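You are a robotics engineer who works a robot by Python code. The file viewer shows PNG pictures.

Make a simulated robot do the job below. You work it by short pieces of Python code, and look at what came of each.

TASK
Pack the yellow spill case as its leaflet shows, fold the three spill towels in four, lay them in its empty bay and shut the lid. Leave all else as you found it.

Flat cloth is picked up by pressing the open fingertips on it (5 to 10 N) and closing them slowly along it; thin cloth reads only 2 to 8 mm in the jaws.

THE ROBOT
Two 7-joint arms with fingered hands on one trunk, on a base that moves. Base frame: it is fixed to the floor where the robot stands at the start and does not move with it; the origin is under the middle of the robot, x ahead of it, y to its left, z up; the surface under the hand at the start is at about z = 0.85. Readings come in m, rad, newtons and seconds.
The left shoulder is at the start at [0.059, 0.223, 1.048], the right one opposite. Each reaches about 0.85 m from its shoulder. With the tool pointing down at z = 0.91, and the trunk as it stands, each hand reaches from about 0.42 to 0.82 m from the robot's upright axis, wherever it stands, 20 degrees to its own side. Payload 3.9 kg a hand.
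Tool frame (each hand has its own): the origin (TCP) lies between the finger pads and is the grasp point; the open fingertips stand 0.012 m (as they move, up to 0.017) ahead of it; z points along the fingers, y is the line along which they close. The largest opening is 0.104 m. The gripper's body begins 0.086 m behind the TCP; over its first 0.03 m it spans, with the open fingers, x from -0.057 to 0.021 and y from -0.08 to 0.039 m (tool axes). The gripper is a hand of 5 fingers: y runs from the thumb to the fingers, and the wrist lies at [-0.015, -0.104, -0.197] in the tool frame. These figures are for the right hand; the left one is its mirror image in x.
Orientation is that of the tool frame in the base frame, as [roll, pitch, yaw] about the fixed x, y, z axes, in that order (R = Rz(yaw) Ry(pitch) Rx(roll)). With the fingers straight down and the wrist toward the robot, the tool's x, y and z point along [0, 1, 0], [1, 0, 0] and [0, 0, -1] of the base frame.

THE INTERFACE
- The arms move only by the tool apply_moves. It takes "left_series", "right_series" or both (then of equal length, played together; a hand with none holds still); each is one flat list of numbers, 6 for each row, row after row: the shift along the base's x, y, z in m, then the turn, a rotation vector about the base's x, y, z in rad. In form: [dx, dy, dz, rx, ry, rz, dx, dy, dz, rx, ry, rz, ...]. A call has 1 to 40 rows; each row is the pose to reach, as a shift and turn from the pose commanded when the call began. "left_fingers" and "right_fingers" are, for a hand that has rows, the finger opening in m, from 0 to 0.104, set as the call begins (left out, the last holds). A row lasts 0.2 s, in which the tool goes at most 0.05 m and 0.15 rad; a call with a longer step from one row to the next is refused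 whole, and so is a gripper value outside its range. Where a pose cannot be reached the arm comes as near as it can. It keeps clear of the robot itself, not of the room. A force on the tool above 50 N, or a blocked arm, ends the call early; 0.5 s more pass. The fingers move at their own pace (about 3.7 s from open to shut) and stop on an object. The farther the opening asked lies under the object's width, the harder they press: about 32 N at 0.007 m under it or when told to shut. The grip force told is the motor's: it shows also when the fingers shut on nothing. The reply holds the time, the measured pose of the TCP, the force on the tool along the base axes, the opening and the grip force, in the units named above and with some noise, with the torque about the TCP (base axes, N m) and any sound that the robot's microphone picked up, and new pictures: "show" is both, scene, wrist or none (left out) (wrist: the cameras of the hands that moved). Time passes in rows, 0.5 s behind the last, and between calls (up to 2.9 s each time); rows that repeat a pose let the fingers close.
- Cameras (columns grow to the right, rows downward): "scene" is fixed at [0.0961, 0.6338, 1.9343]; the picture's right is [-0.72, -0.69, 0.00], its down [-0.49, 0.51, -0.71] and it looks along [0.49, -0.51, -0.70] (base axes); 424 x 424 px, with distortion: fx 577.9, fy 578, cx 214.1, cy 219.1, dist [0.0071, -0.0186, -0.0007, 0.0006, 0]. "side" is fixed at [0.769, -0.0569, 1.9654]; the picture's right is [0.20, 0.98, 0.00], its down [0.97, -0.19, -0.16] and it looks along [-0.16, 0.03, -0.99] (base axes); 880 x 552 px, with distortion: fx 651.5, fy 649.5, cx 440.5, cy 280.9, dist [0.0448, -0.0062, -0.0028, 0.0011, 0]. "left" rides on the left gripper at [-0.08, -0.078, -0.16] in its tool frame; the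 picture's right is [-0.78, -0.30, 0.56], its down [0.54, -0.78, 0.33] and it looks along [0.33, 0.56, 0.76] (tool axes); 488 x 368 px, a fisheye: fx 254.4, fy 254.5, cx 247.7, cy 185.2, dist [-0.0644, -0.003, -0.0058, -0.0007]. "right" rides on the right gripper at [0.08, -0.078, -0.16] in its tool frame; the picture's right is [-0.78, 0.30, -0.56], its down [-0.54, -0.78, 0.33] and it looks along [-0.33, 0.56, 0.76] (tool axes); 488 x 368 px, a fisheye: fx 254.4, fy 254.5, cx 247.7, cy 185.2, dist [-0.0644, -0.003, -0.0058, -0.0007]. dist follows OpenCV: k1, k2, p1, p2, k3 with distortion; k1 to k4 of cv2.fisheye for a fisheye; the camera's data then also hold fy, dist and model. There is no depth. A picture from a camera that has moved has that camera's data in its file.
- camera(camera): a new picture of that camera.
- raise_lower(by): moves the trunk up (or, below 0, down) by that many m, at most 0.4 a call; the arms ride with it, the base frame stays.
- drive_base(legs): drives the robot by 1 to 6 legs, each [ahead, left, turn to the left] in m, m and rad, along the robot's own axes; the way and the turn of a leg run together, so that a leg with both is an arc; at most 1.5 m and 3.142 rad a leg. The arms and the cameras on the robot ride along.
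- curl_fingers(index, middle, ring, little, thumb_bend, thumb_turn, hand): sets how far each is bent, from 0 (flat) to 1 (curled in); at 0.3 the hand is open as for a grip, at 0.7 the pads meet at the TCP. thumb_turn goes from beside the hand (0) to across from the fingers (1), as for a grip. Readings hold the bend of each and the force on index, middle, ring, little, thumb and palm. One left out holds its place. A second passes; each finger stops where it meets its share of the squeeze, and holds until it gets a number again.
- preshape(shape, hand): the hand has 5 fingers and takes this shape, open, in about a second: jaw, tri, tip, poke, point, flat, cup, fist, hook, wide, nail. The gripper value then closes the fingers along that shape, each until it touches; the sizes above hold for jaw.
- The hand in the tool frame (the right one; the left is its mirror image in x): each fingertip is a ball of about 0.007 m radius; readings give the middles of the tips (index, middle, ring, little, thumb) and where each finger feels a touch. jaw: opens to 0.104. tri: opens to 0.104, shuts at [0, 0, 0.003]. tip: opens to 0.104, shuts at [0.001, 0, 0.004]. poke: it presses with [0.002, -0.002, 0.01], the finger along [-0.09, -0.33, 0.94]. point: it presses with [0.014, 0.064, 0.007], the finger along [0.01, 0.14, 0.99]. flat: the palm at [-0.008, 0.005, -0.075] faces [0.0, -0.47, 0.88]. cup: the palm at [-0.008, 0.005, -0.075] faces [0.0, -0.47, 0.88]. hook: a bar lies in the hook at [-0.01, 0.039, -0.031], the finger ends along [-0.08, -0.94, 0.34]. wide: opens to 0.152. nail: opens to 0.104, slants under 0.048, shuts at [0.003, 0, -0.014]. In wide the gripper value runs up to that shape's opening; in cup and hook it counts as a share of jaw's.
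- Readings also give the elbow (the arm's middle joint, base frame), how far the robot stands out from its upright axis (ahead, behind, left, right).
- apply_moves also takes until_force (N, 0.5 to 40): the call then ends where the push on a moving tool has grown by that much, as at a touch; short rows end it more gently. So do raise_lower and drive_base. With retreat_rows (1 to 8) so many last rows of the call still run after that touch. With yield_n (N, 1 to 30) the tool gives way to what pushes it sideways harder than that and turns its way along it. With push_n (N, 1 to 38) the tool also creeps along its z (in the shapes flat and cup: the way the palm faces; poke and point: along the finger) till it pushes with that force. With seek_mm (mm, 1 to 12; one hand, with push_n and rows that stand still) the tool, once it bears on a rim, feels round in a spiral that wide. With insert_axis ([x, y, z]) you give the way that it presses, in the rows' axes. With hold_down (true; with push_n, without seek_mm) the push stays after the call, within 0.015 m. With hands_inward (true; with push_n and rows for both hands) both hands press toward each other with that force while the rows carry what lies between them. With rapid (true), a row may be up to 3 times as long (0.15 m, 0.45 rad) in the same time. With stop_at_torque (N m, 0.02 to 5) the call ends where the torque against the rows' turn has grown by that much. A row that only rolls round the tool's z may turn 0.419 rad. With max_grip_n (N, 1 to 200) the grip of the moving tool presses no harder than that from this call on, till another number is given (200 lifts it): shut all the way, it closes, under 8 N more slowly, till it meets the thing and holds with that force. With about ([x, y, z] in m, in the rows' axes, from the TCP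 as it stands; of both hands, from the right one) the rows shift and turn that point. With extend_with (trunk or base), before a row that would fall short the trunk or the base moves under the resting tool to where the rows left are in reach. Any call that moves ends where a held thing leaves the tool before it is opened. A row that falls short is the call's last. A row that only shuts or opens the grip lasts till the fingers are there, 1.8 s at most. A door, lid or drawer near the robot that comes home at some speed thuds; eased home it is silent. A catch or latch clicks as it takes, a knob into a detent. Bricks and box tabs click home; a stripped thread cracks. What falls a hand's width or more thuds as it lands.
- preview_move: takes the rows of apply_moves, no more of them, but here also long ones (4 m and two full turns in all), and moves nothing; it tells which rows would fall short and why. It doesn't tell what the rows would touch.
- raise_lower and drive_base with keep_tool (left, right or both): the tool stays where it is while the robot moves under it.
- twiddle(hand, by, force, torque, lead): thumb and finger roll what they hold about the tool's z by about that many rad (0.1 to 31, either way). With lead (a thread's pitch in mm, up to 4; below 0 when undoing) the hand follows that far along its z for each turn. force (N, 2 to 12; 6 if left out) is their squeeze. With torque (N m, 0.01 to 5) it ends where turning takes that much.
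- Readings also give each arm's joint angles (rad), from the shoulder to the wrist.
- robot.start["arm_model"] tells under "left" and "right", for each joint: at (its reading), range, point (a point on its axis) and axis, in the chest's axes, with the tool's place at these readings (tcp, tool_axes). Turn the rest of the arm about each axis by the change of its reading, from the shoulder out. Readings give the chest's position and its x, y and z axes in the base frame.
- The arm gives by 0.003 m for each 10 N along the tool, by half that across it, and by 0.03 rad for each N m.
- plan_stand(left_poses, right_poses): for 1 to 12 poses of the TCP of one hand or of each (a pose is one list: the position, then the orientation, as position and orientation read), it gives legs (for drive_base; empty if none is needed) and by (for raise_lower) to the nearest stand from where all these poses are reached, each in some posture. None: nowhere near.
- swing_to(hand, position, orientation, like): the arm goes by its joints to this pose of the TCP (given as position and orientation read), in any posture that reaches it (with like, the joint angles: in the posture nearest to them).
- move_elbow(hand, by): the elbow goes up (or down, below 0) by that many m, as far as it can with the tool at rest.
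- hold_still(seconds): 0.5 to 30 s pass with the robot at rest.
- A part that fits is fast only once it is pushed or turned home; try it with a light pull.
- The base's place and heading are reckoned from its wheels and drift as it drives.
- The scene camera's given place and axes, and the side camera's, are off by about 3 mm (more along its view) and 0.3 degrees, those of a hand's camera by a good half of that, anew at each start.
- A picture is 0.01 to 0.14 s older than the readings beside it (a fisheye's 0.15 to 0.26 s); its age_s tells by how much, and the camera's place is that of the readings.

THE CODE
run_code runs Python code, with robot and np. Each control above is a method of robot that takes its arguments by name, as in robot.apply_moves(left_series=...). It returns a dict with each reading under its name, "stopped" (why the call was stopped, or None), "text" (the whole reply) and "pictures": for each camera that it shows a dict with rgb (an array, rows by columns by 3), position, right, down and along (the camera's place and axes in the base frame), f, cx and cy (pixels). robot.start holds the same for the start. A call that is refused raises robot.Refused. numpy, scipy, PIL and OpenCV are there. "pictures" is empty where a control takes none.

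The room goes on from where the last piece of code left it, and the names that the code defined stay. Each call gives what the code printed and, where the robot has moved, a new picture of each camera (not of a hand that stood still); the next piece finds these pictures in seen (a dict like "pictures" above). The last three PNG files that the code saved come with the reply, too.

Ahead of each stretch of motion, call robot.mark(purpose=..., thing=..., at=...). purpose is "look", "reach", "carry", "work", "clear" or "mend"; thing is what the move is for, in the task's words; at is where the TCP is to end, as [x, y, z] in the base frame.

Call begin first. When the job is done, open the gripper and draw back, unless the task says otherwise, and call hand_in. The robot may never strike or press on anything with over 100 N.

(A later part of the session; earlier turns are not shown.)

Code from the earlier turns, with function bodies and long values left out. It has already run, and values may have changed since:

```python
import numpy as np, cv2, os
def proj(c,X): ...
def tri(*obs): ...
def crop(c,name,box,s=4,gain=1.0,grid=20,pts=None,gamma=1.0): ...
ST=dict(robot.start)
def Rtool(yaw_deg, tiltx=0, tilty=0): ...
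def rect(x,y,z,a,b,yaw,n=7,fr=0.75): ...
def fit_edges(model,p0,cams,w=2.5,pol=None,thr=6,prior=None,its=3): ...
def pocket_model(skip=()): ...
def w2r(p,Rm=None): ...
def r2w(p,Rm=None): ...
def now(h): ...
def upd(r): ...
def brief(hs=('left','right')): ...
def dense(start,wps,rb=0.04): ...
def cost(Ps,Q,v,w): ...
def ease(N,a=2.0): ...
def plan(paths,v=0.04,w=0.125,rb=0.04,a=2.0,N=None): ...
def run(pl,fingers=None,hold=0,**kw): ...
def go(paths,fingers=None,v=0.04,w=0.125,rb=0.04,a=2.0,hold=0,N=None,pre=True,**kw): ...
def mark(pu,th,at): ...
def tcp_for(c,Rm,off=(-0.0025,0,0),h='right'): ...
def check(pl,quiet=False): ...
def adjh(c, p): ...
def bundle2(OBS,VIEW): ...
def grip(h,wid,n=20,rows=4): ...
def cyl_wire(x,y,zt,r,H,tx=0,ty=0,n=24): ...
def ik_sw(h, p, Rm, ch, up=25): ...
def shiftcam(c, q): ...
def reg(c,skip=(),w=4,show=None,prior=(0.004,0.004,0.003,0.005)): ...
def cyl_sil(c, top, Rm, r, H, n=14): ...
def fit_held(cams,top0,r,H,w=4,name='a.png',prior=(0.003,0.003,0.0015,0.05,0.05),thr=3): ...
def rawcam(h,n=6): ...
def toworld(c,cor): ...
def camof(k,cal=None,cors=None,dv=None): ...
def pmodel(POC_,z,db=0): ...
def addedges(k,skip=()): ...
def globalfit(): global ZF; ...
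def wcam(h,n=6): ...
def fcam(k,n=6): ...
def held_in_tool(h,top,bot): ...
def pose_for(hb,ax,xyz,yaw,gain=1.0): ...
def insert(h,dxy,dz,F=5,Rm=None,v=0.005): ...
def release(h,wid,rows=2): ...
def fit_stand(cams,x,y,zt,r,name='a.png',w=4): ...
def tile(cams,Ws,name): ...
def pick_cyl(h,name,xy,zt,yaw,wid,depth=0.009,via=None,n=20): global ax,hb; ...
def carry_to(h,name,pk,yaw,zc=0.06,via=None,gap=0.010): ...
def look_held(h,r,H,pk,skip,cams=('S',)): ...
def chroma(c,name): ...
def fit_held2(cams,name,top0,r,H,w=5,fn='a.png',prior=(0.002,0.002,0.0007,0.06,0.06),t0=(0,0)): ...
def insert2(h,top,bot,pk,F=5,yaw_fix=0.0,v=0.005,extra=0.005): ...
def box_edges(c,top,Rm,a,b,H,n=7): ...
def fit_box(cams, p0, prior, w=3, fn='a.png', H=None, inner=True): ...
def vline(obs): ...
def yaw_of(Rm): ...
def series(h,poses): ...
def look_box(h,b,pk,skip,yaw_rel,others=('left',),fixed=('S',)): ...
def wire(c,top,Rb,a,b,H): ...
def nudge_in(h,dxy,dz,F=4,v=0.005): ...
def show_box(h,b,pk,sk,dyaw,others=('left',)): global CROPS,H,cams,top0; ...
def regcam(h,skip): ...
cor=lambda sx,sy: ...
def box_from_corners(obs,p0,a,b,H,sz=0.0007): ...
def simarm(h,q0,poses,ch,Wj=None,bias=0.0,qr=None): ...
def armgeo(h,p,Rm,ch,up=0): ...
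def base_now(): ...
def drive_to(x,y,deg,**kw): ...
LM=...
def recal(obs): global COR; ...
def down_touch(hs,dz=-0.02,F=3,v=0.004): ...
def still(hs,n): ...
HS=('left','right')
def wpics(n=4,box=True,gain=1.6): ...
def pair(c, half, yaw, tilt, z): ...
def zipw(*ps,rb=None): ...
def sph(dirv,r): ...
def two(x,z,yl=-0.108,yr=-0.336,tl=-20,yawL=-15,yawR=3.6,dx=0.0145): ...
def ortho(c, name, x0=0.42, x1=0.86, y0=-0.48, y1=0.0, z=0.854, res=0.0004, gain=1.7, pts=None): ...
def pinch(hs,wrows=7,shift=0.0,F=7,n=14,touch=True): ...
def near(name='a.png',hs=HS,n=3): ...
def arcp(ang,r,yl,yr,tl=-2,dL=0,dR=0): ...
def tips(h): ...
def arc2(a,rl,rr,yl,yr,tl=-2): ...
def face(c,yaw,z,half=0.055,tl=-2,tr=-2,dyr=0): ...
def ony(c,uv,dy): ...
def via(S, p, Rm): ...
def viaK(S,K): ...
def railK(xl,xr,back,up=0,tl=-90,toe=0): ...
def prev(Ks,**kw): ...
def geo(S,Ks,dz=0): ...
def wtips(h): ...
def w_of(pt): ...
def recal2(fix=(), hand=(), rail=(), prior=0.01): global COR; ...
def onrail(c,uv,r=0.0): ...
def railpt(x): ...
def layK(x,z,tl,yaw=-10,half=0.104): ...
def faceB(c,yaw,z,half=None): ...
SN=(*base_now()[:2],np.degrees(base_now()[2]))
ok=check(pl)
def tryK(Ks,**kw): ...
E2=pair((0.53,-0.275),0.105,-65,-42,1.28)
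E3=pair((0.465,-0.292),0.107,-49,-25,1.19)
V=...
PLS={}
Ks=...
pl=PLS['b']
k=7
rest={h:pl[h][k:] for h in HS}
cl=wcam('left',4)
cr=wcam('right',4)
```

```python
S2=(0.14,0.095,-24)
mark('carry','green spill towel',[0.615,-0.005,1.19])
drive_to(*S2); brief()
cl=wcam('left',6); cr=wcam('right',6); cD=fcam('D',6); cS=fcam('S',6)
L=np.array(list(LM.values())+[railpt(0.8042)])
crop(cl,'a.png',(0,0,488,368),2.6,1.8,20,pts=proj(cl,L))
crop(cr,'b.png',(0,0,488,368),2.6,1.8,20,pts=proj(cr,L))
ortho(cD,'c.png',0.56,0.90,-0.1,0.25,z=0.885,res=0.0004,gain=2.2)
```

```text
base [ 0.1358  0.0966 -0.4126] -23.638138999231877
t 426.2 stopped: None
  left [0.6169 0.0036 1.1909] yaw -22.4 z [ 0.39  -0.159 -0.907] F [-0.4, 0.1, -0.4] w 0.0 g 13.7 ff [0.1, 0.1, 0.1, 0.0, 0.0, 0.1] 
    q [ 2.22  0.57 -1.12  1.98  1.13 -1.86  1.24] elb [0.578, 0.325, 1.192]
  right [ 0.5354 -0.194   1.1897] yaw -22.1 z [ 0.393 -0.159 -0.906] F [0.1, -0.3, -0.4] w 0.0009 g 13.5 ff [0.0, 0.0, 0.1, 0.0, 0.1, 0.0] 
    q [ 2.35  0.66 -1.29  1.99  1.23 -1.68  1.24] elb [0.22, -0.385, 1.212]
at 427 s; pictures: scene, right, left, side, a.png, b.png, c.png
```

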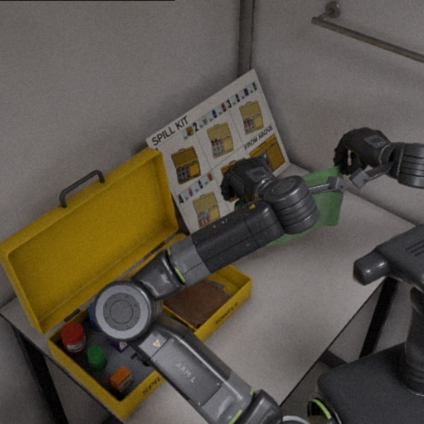

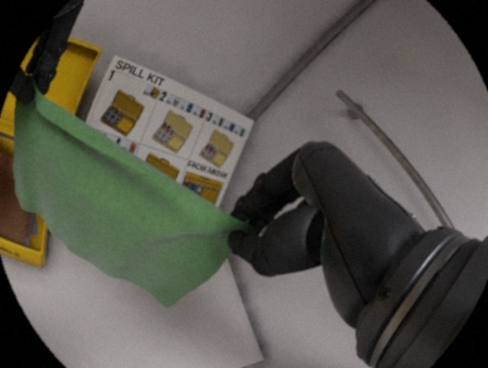

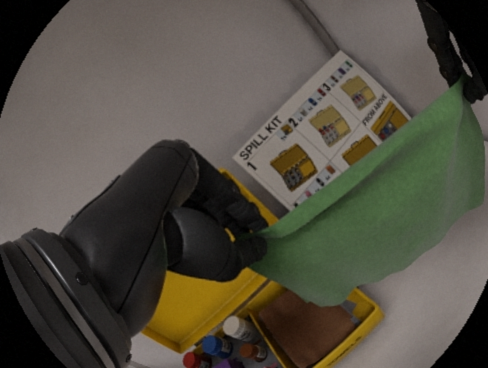

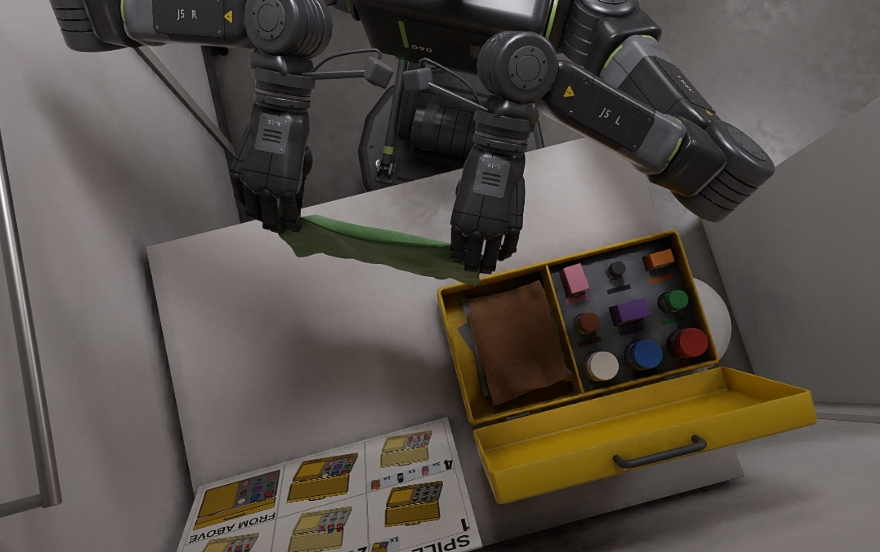

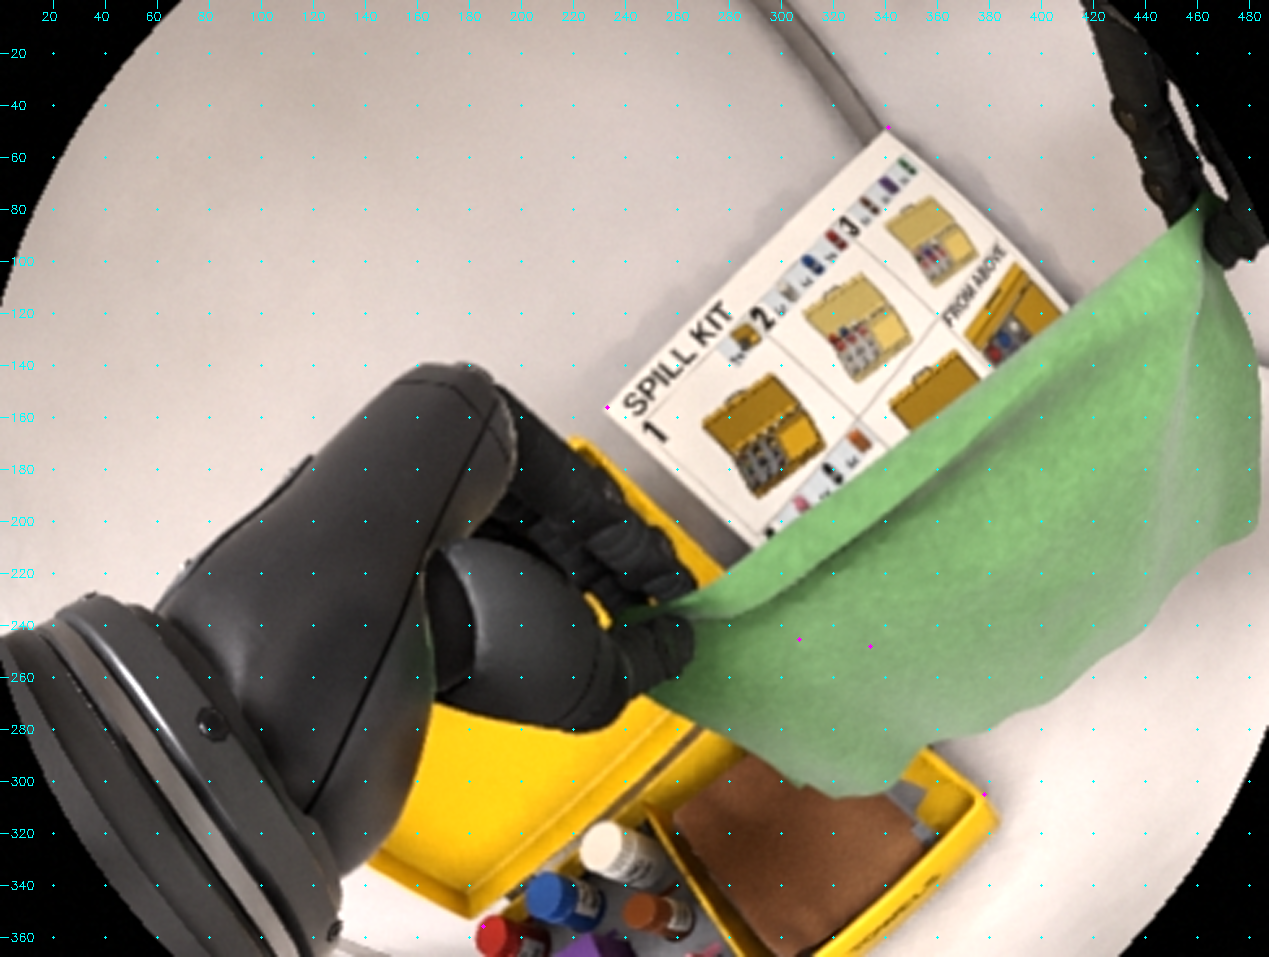

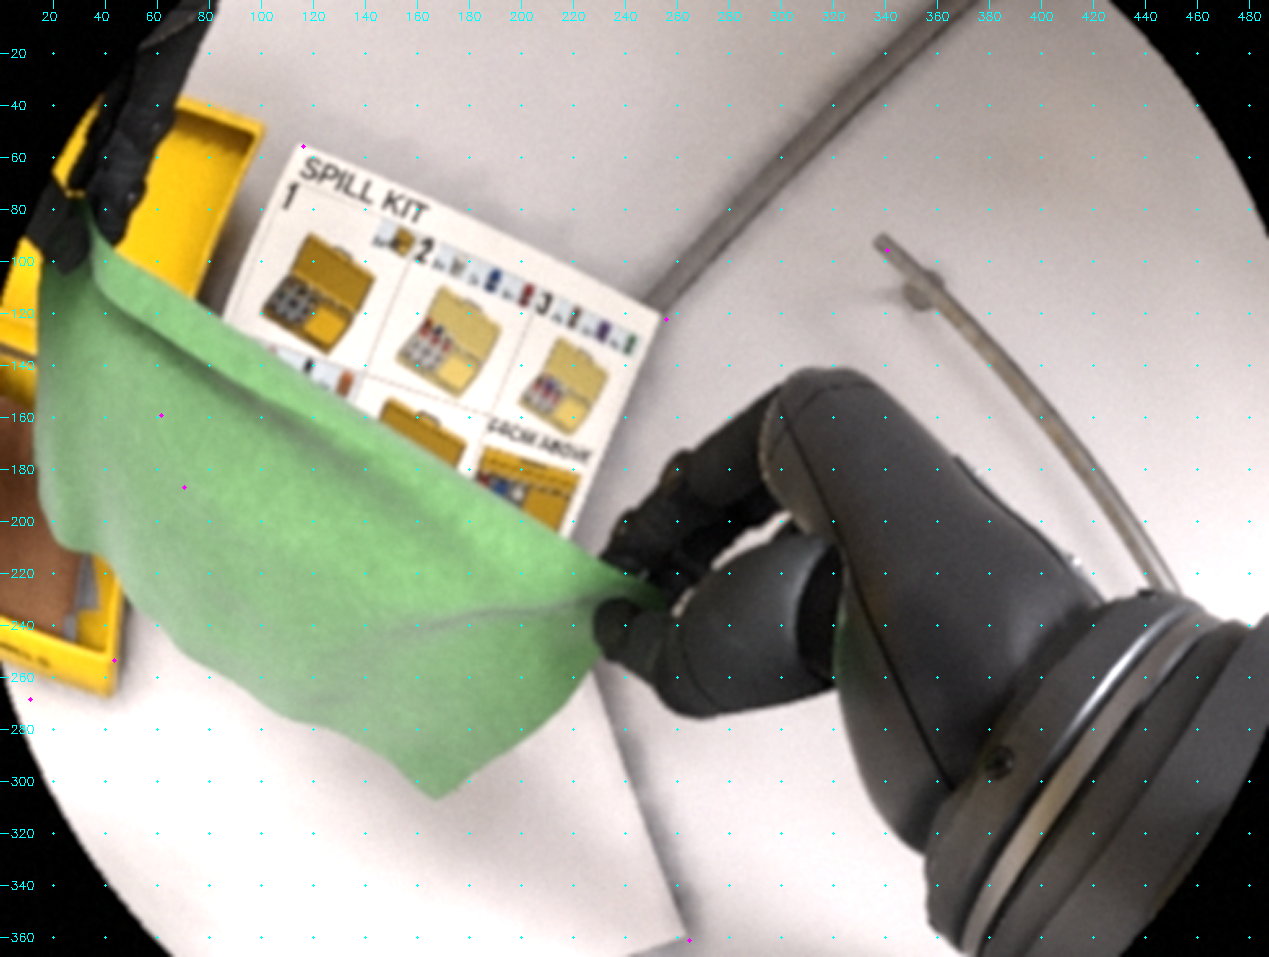

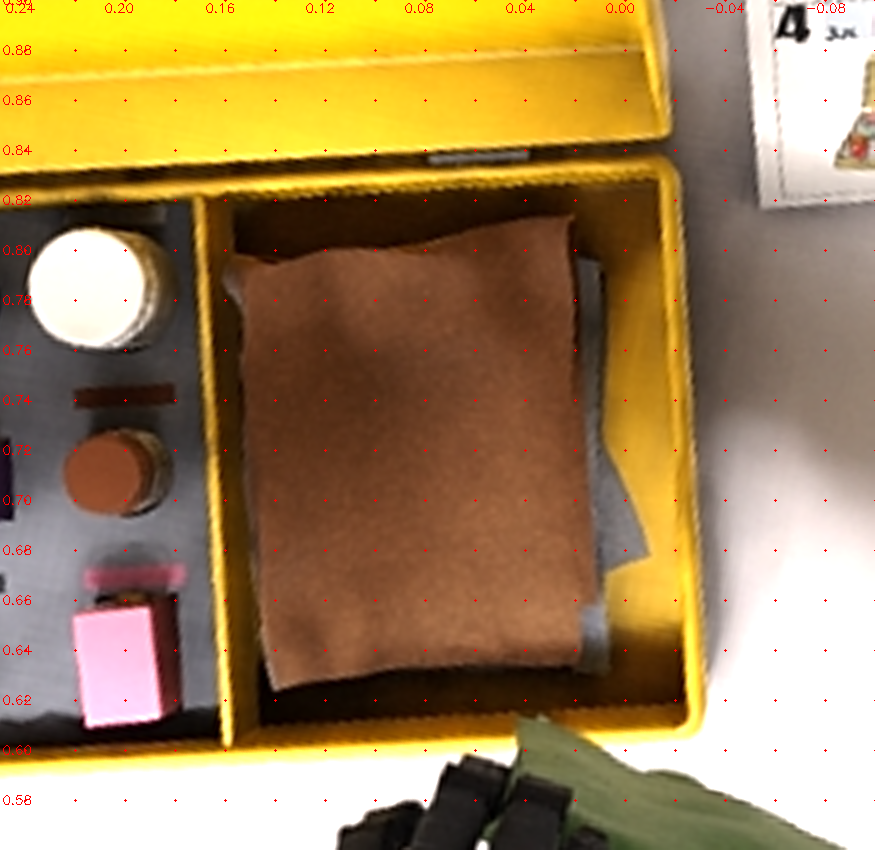

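```python
recal2(hand=[(cl,np.array((231.5,157.5)),LM['leafTL']),(cl,np.array((340,50)),LM['leafTR']),(cr,np.array((114,54.5)),LM['leafTL']),(cr,np.array((253.5,120.5)),LM['leafTR']),(cr,np.array((263.5,360)),LM['tabFR'])],prior=0.003)
cl=wcam('left',5); cr=wcam('right',5)
crop(cS,'a.png',(250,150,370,260),8,1.9,10)
crop(cD,'b.png',(270,200,500,300),5.5,2.4,10)
print(tri((cr,(167,307)),(cS,(336,224.5))))
print(tri((cl,(322,306)),(cD,(479,284))))
brief()
```

```text
shift [ 0.0003 -0.0004 -0.006 ] res [-0.2  0.2 -0.7 -0.7  0.1  0.3  0.4  0.1 -0.  -0.   0.1 -0.1 -0.3]
COR [-0.0019  0.0052 -0.0115] base [0.1361 0.0962] -23.979797489088536
(array([ 0.5273, -0.2113,  1.017 ]), [0.0003, 0.0003])
(array([0.6321, 0.0247, 1.0166]), [0.0047, 0.0047])
t 426.2 stopped: None
  left [0.6167 0.0004 1.1909] yaw -22.8 z [ 0.389 -0.161 -0.907] F [-0.4, 0.1, -0.4] w 0.0 g 13.7 ff [0.1, 0.1, 0.1, 0.0, 0.0, 0.1] 
    q [ 2.22  0.57 -1.12  1.98  1.13 -1.86  1.24] elb [0.578, 0.325, 1.192]
  right [ 0.534  -0.1968  1.1897] yaw -22.4 z [ 0.392 -0.162 -0.906] F [0.1, -0.3, -0.4] w 0.0009 g 13.5 ff [0.0, 0.0, 0.1, 0.0, 0.1, 0.0] 
    q [ 2.35  0.66 -1.29  1.99  1.23 -1.68  1.24] elb [0.22, -0.385, 1.212]
at 427 s; pictures: a.png, b.png
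```

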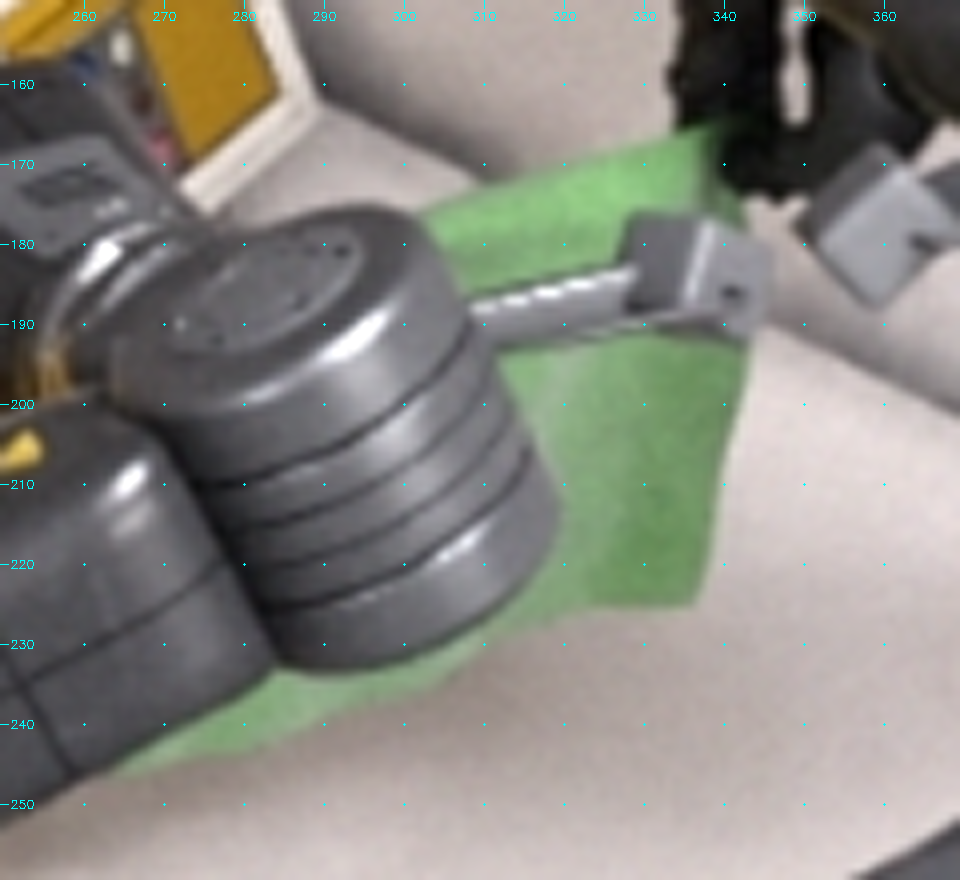

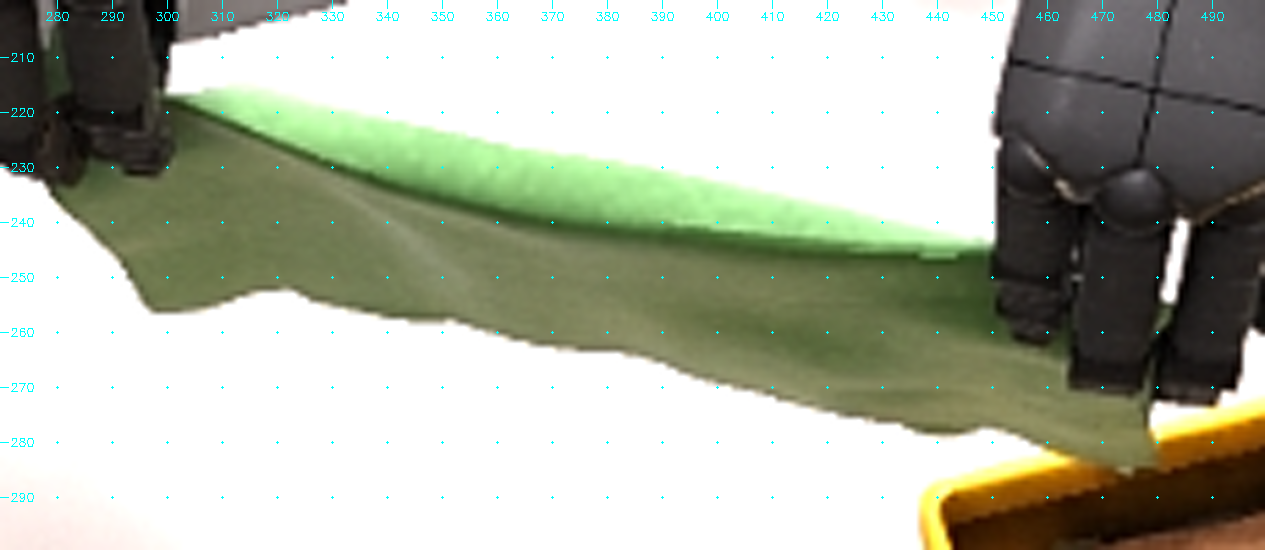

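```python
def layG(x,z,tl,yaw=-6,half=0.107): return pair((x,-0.215+np.tan(np.radians(yaw))*(x-0.557)),half,yaw,tl,z)
Ks=[pair((0.72,-0.205),0.107,-9,-25,1.115),layG(0.778,1.055,-25),layG(0.755,1.026,-24),layG(0.71,0.998,-22),layG(0.638,0.944,-18),layG(0.557,0.879,-14)]
SN=(*base_now()[:2],np.degrees(base_now()[2])); geo(SN,Ks)
pl=plan(zipw(*Ks,rb=0.025),v=0.018,w=0.1); ok=check(pl)
if ok:
    mark('work','green spill towel',Ks[-1]['left'][0])
    run(pl); brief()
    cl=wcam('left',5); cr=wcam('right',5)
    ortho(cl,'a.png',0.48,0.80,-0.42,-0.0,res=0.0004)
    ortho(cr,'b.png',0.48,0.80,-0.42,-0.0,res=0.0004)
    ortho(fcam('D',4),'c.png',0.48,0.80,-0.42,-0.0,res=0.0004)
```

```text
l d=0.482 E=[0.59 0.23 1.16] bend=95 | r d=0.500 E=[ 0.26 -0.4   1.16] bend=54 |
 l d=0.521 E=[0.59 0.2  1.12] bend=87 | r d=0.550 E=[ 0.3  -0.38  1.12] bend=43 |
 l d=0.500 E=[0.59 0.2  1.11] bend=90 | r d=0.525 E=[ 0.28 -0.4   1.11] bend=43 |
 l d=0.468 E=[0.6 0.2 1.1] bend=96 | r d=0.483 E=[ 0.24 -0.42  1.1 ] bend=45 |
 l d=0.422 E=[0.6  0.2  1.08] bend=105 | r d=0.419 E=[ 0.19 -0.45  1.08] bend=48 |
 l d=0.382 E=[0.59 0.17 1.05] bend=111 | r d=0.352 E=[ 0.13 -0.46  1.05] bend=49 |
preview 35 rows: ['every row is in reach']
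t 434.5 stopped: None
  left [ 0.5676 -0.1095  0.8791] yaw -6.1 z [ 0.239 -0.023 -0.971] F [-0.4, -0.2, -0.2] w 0.0 g 14.0 ff [0.0, 0.0, 0.1, 0.1, 0.1, 0.0] 
    q [ 1.95  0.12 -1.78  1.97  0.95 -1.82  2.12] elb [0.584, 0.166, 1.118]
  right [ 0.5459 -0.3223  0.8786] yaw -6.1 z [ 0.242 -0.026 -0.97 ] F [0.1, -0.3, -0.2] w 0.0009 g 14.0 ff [0.0, 0.0, 0.1, 0.0, 0.0, 0.0] 
    q [ 1.64  1.14 -1.48  2.1   0.91 -0.92  0.86] elb [0.117, -0.453, 1.04]
  * left joints allow a turn about the tool's z of: [4.712, -1.047]
  * right joints allow a turn about the tool's z of: [2.269, -3.491]
at 435 s; pictures: scene, right, left, side, a.png, b.png, c.png
```

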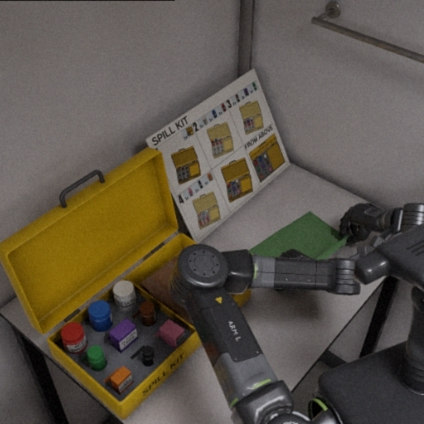

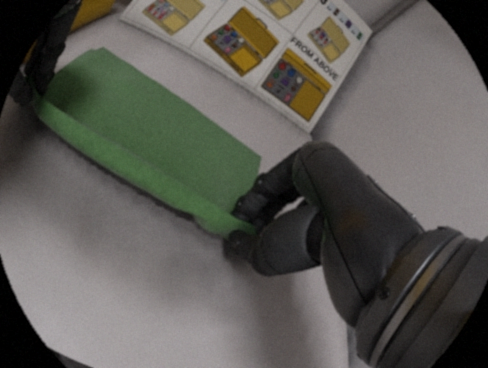

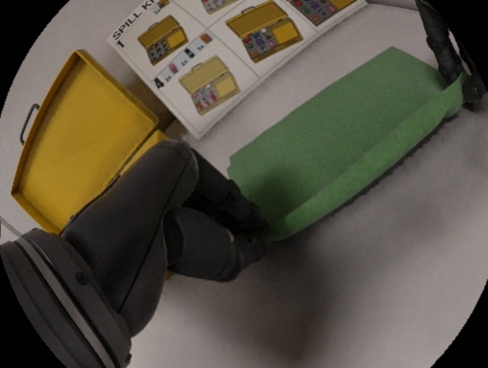

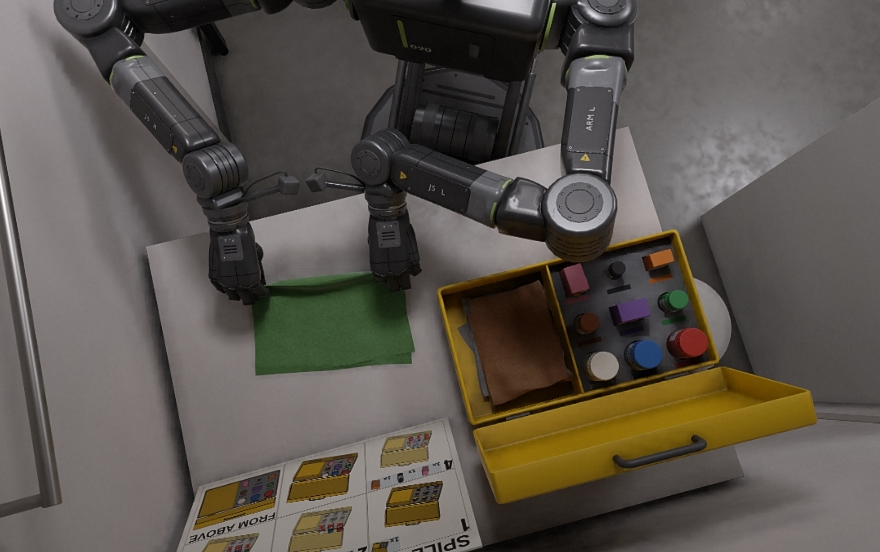

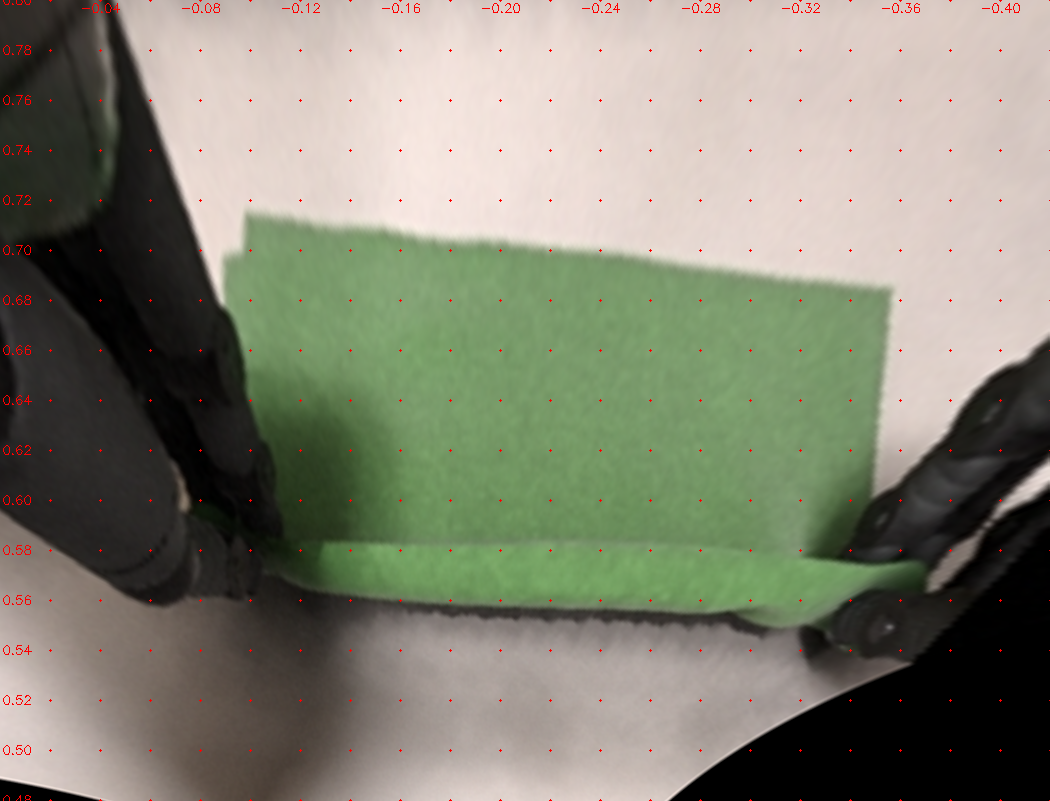

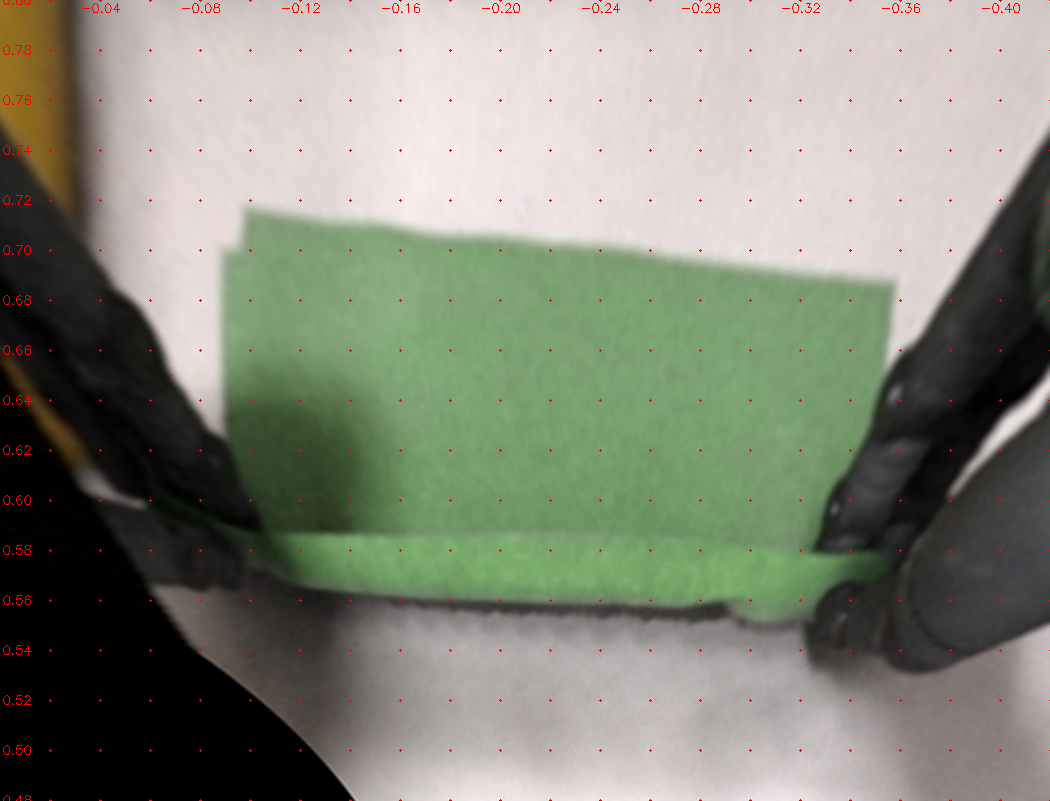

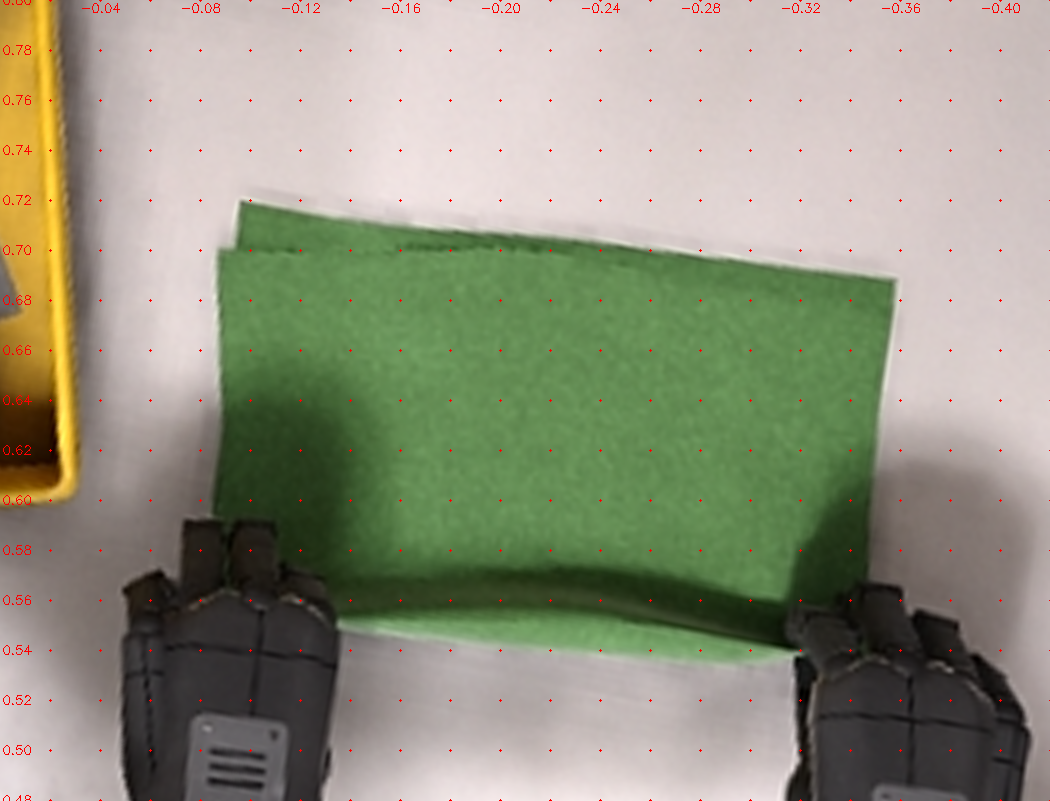

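```python
mark('clear','green spill towel',layG(0.53,0.93,-8)['left'][0])
pl=plan(zipw(layG(0.535,0.879,-11),layG(0.515,0.881,-8)),v=0.007); print(check(pl))
run(pl,{'left':0.03,'right':0.03})
K={'left':(np.array([0.57,-0.125,0.955]),Rtool(-25,-3)),'right':(np.array([0.525,-0.305,0.945]),Rtool(10,-3))}
go(zipw(layG(0.513,0.925,-6),K,rb=0.02),{'left':0.04,'right':0.036},v=0.025); brief()
cl=wcam('left',5); cr=wcam('right',5)
ortho(cl,'a.png',0.48,0.80,-0.42,-0.0,res=0.0004)
ortho(cr,'b.png',0.48,0.80,-0.42,-0.0,res=0.0004)
ortho(fcam('D',4),'c.png',0.48,0.80,-0.42,-0.0,res=0.0004)
```

```text
preview 9 rows: ['every row is in reach']
True
t 438.7 stopped: None
  left [ 0.57   -0.1251  0.9548] yaw -24.9 z [ 0.046 -0.025 -0.999] F [-0.4, 0.0, 0.0] w 0.0406 g 0.0 ff [0.1, 0.0, 0.0, 0.0, 0.0, 0.1] 
    q [ 2.08  0.27 -1.62  1.9   1.2  -1.53  1.63] elb [0.588, 0.218, 1.159]
  right [ 0.5248 -0.3054  0.9451] yaw 10.1 z [ 0.059  0.009 -0.998] F [0.0, -0.7, -0.4] w 0.0365 g 0.1 ff [0.1, 0.0, 0.0, 0.1, 0.1, 0.0] 
    q [ 1.83  1.09 -1.41  1.97  1.49 -1.11  0.32] elb [0.133, -0.451, 1.071]
  * left joints allow a turn about the tool's z of: [3.84, -1.92]
  * right joints allow a turn about the tool's z of: [2.967, -2.967]
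at 439 s; pictures: scene, right, left, side, a.png, b.png, c.png
```

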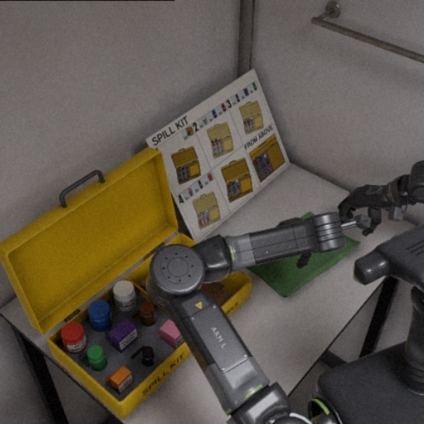

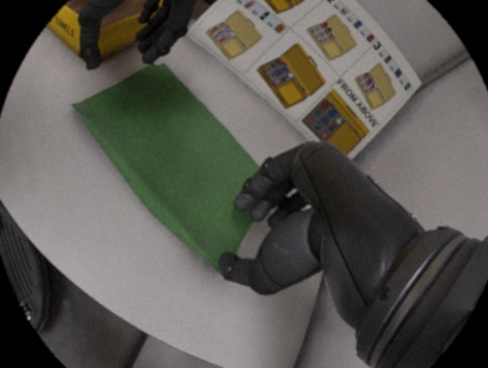

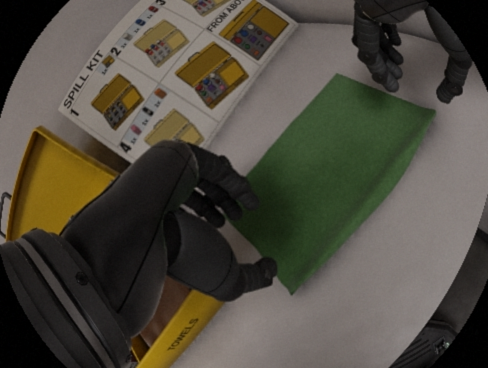

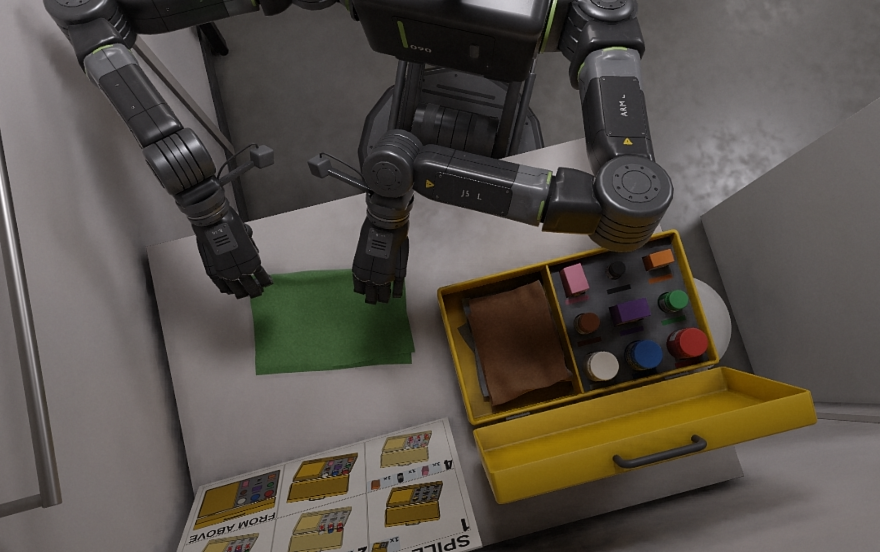

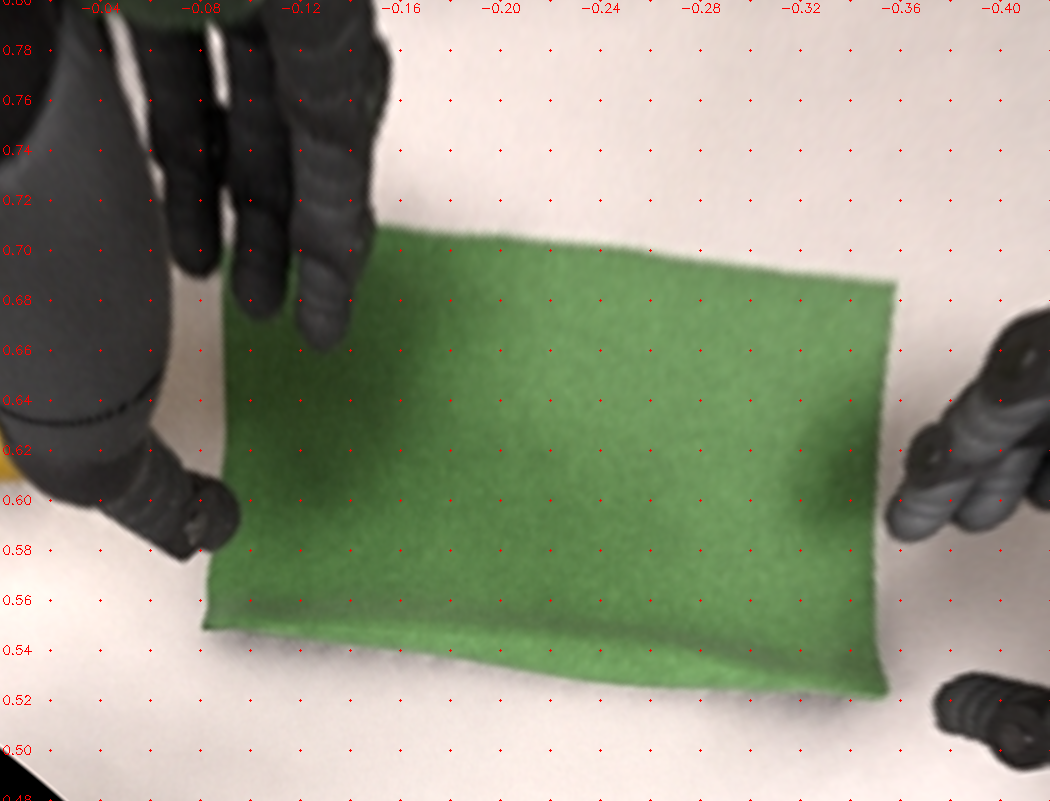

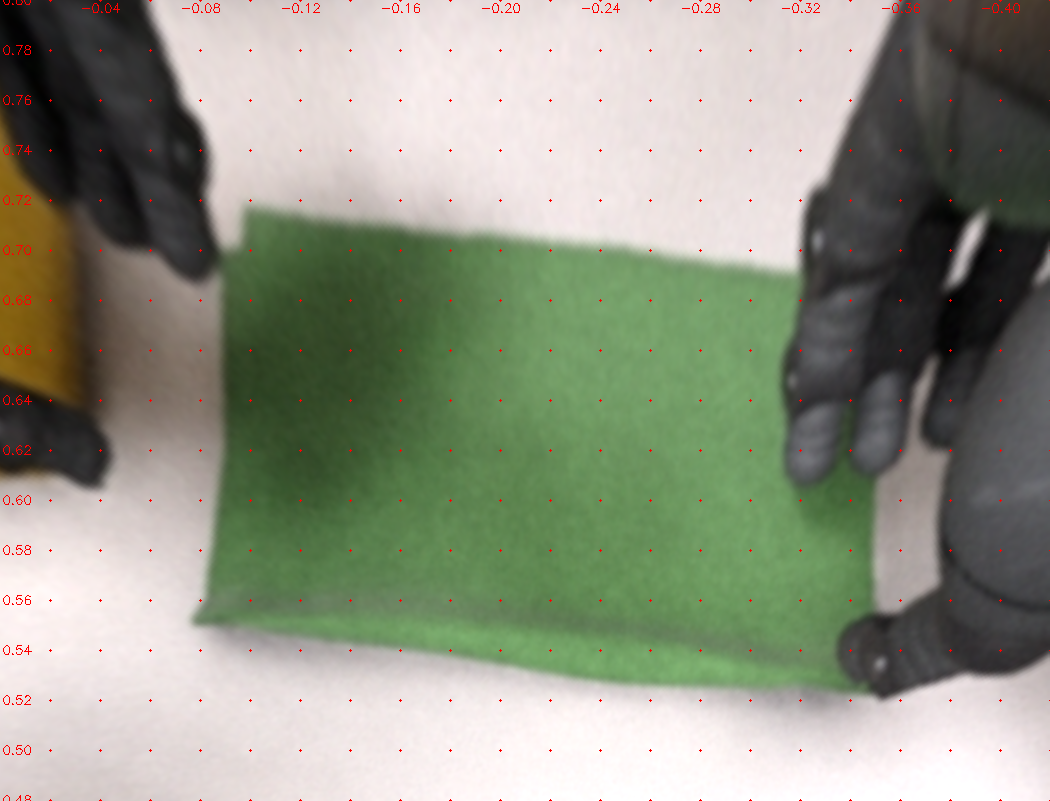

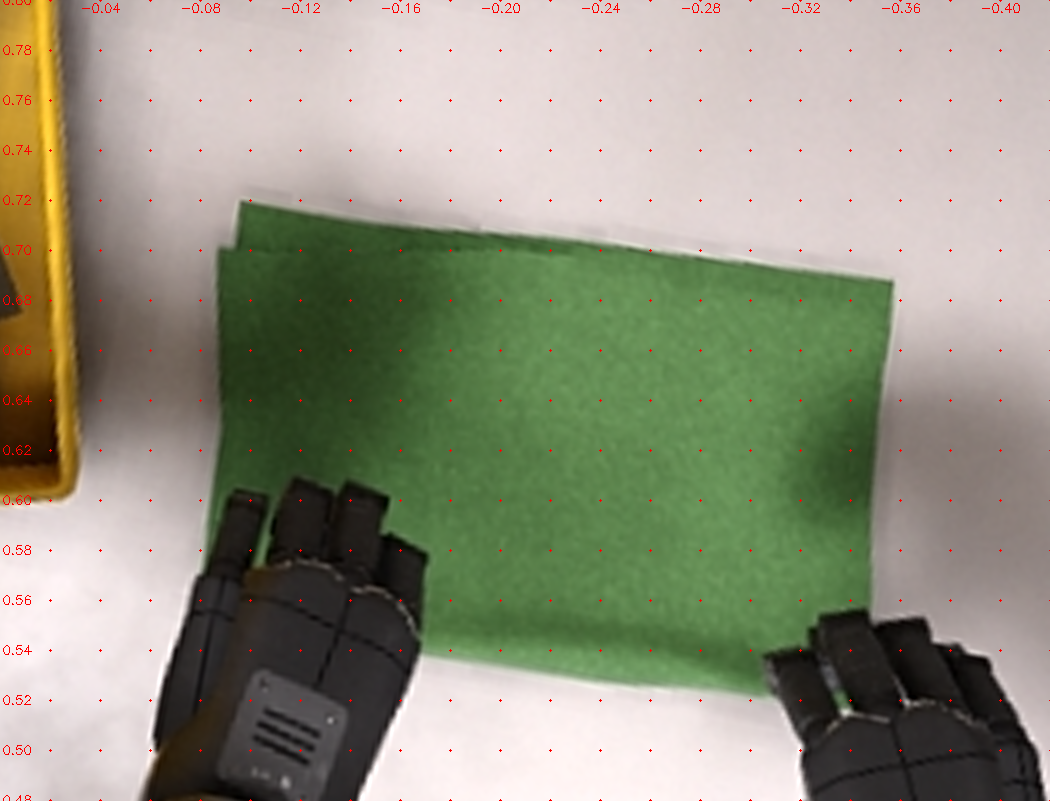

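```python
RLb=Rtool(-95,-1.3); RRb=Rtool(85,-0.8); GL=np.array([0.670,-0.2225,0.0]); GR=np.array([0.553,-0.2145,0.0])
mark('reach','green spill towel',GL+[0,0,0.864])
W={'left':[(np.array([0.65,-0.175,0.945]),Rtool(-75,-2)),(GL+[0,0,0.892],RLb)],'right':[(np.array([0.535,-0.265,0.94]),Rtool(60,-2)),(GR+[0,0,0.895],RRb)]}
pl=plan(W,v=0.03,w=0.14); ok=check(pl)
if ok:
    run(pl); brief()
    cl=wcam('left',5); cr=wcam('right',5)
    ortho(cl,'a.png',0.48,0.80,-0.42,-0.0,res=0.0004,pts=[GL,GR])
    ortho(cr,'b.png',0.48,0.80,-0.42,-0.0,res=0.0004,pts=[GL,GR])
```

```text
preview 12 rows: ['every row is in reach']
t 441.5 stopped: None
  left [ 0.6694 -0.2228  0.8917] yaw -95.1 z [ 0.    -0.019 -1.   ] F [-0.3, -0.2, 0.0] w 0.0406 g 0.0 ff [0.0, 0.1, 0.0, 0.0, 0.0, 0.0] 
    q [ 1.73  0.14 -1.41  1.03  1.73 -1.08 -0.41] elb [0.592, 0.168, 1.052]
  right [ 0.5531 -0.2142  0.8946] yaw 85.0 z [ 0.     0.004 -1.   ] F [0.1, -0.7, -0.3] w 0.0365 g 0.0 ff [0.0, 0.0, 0.1, 0.1, 0.0, 0.0] 
    q [ 1.66  0.66 -1.33  1.47  2.07 -1.45 -1.08] elb [0.266, -0.407, 1.038]
  * left joints allow a turn about the tool's z of: [0.524, -1.745]
  * right joints allow a turn about the tool's z of: [3.84, -1.571]
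at 442 s; pictures: scene, right, left, side, a.png, b.png
```

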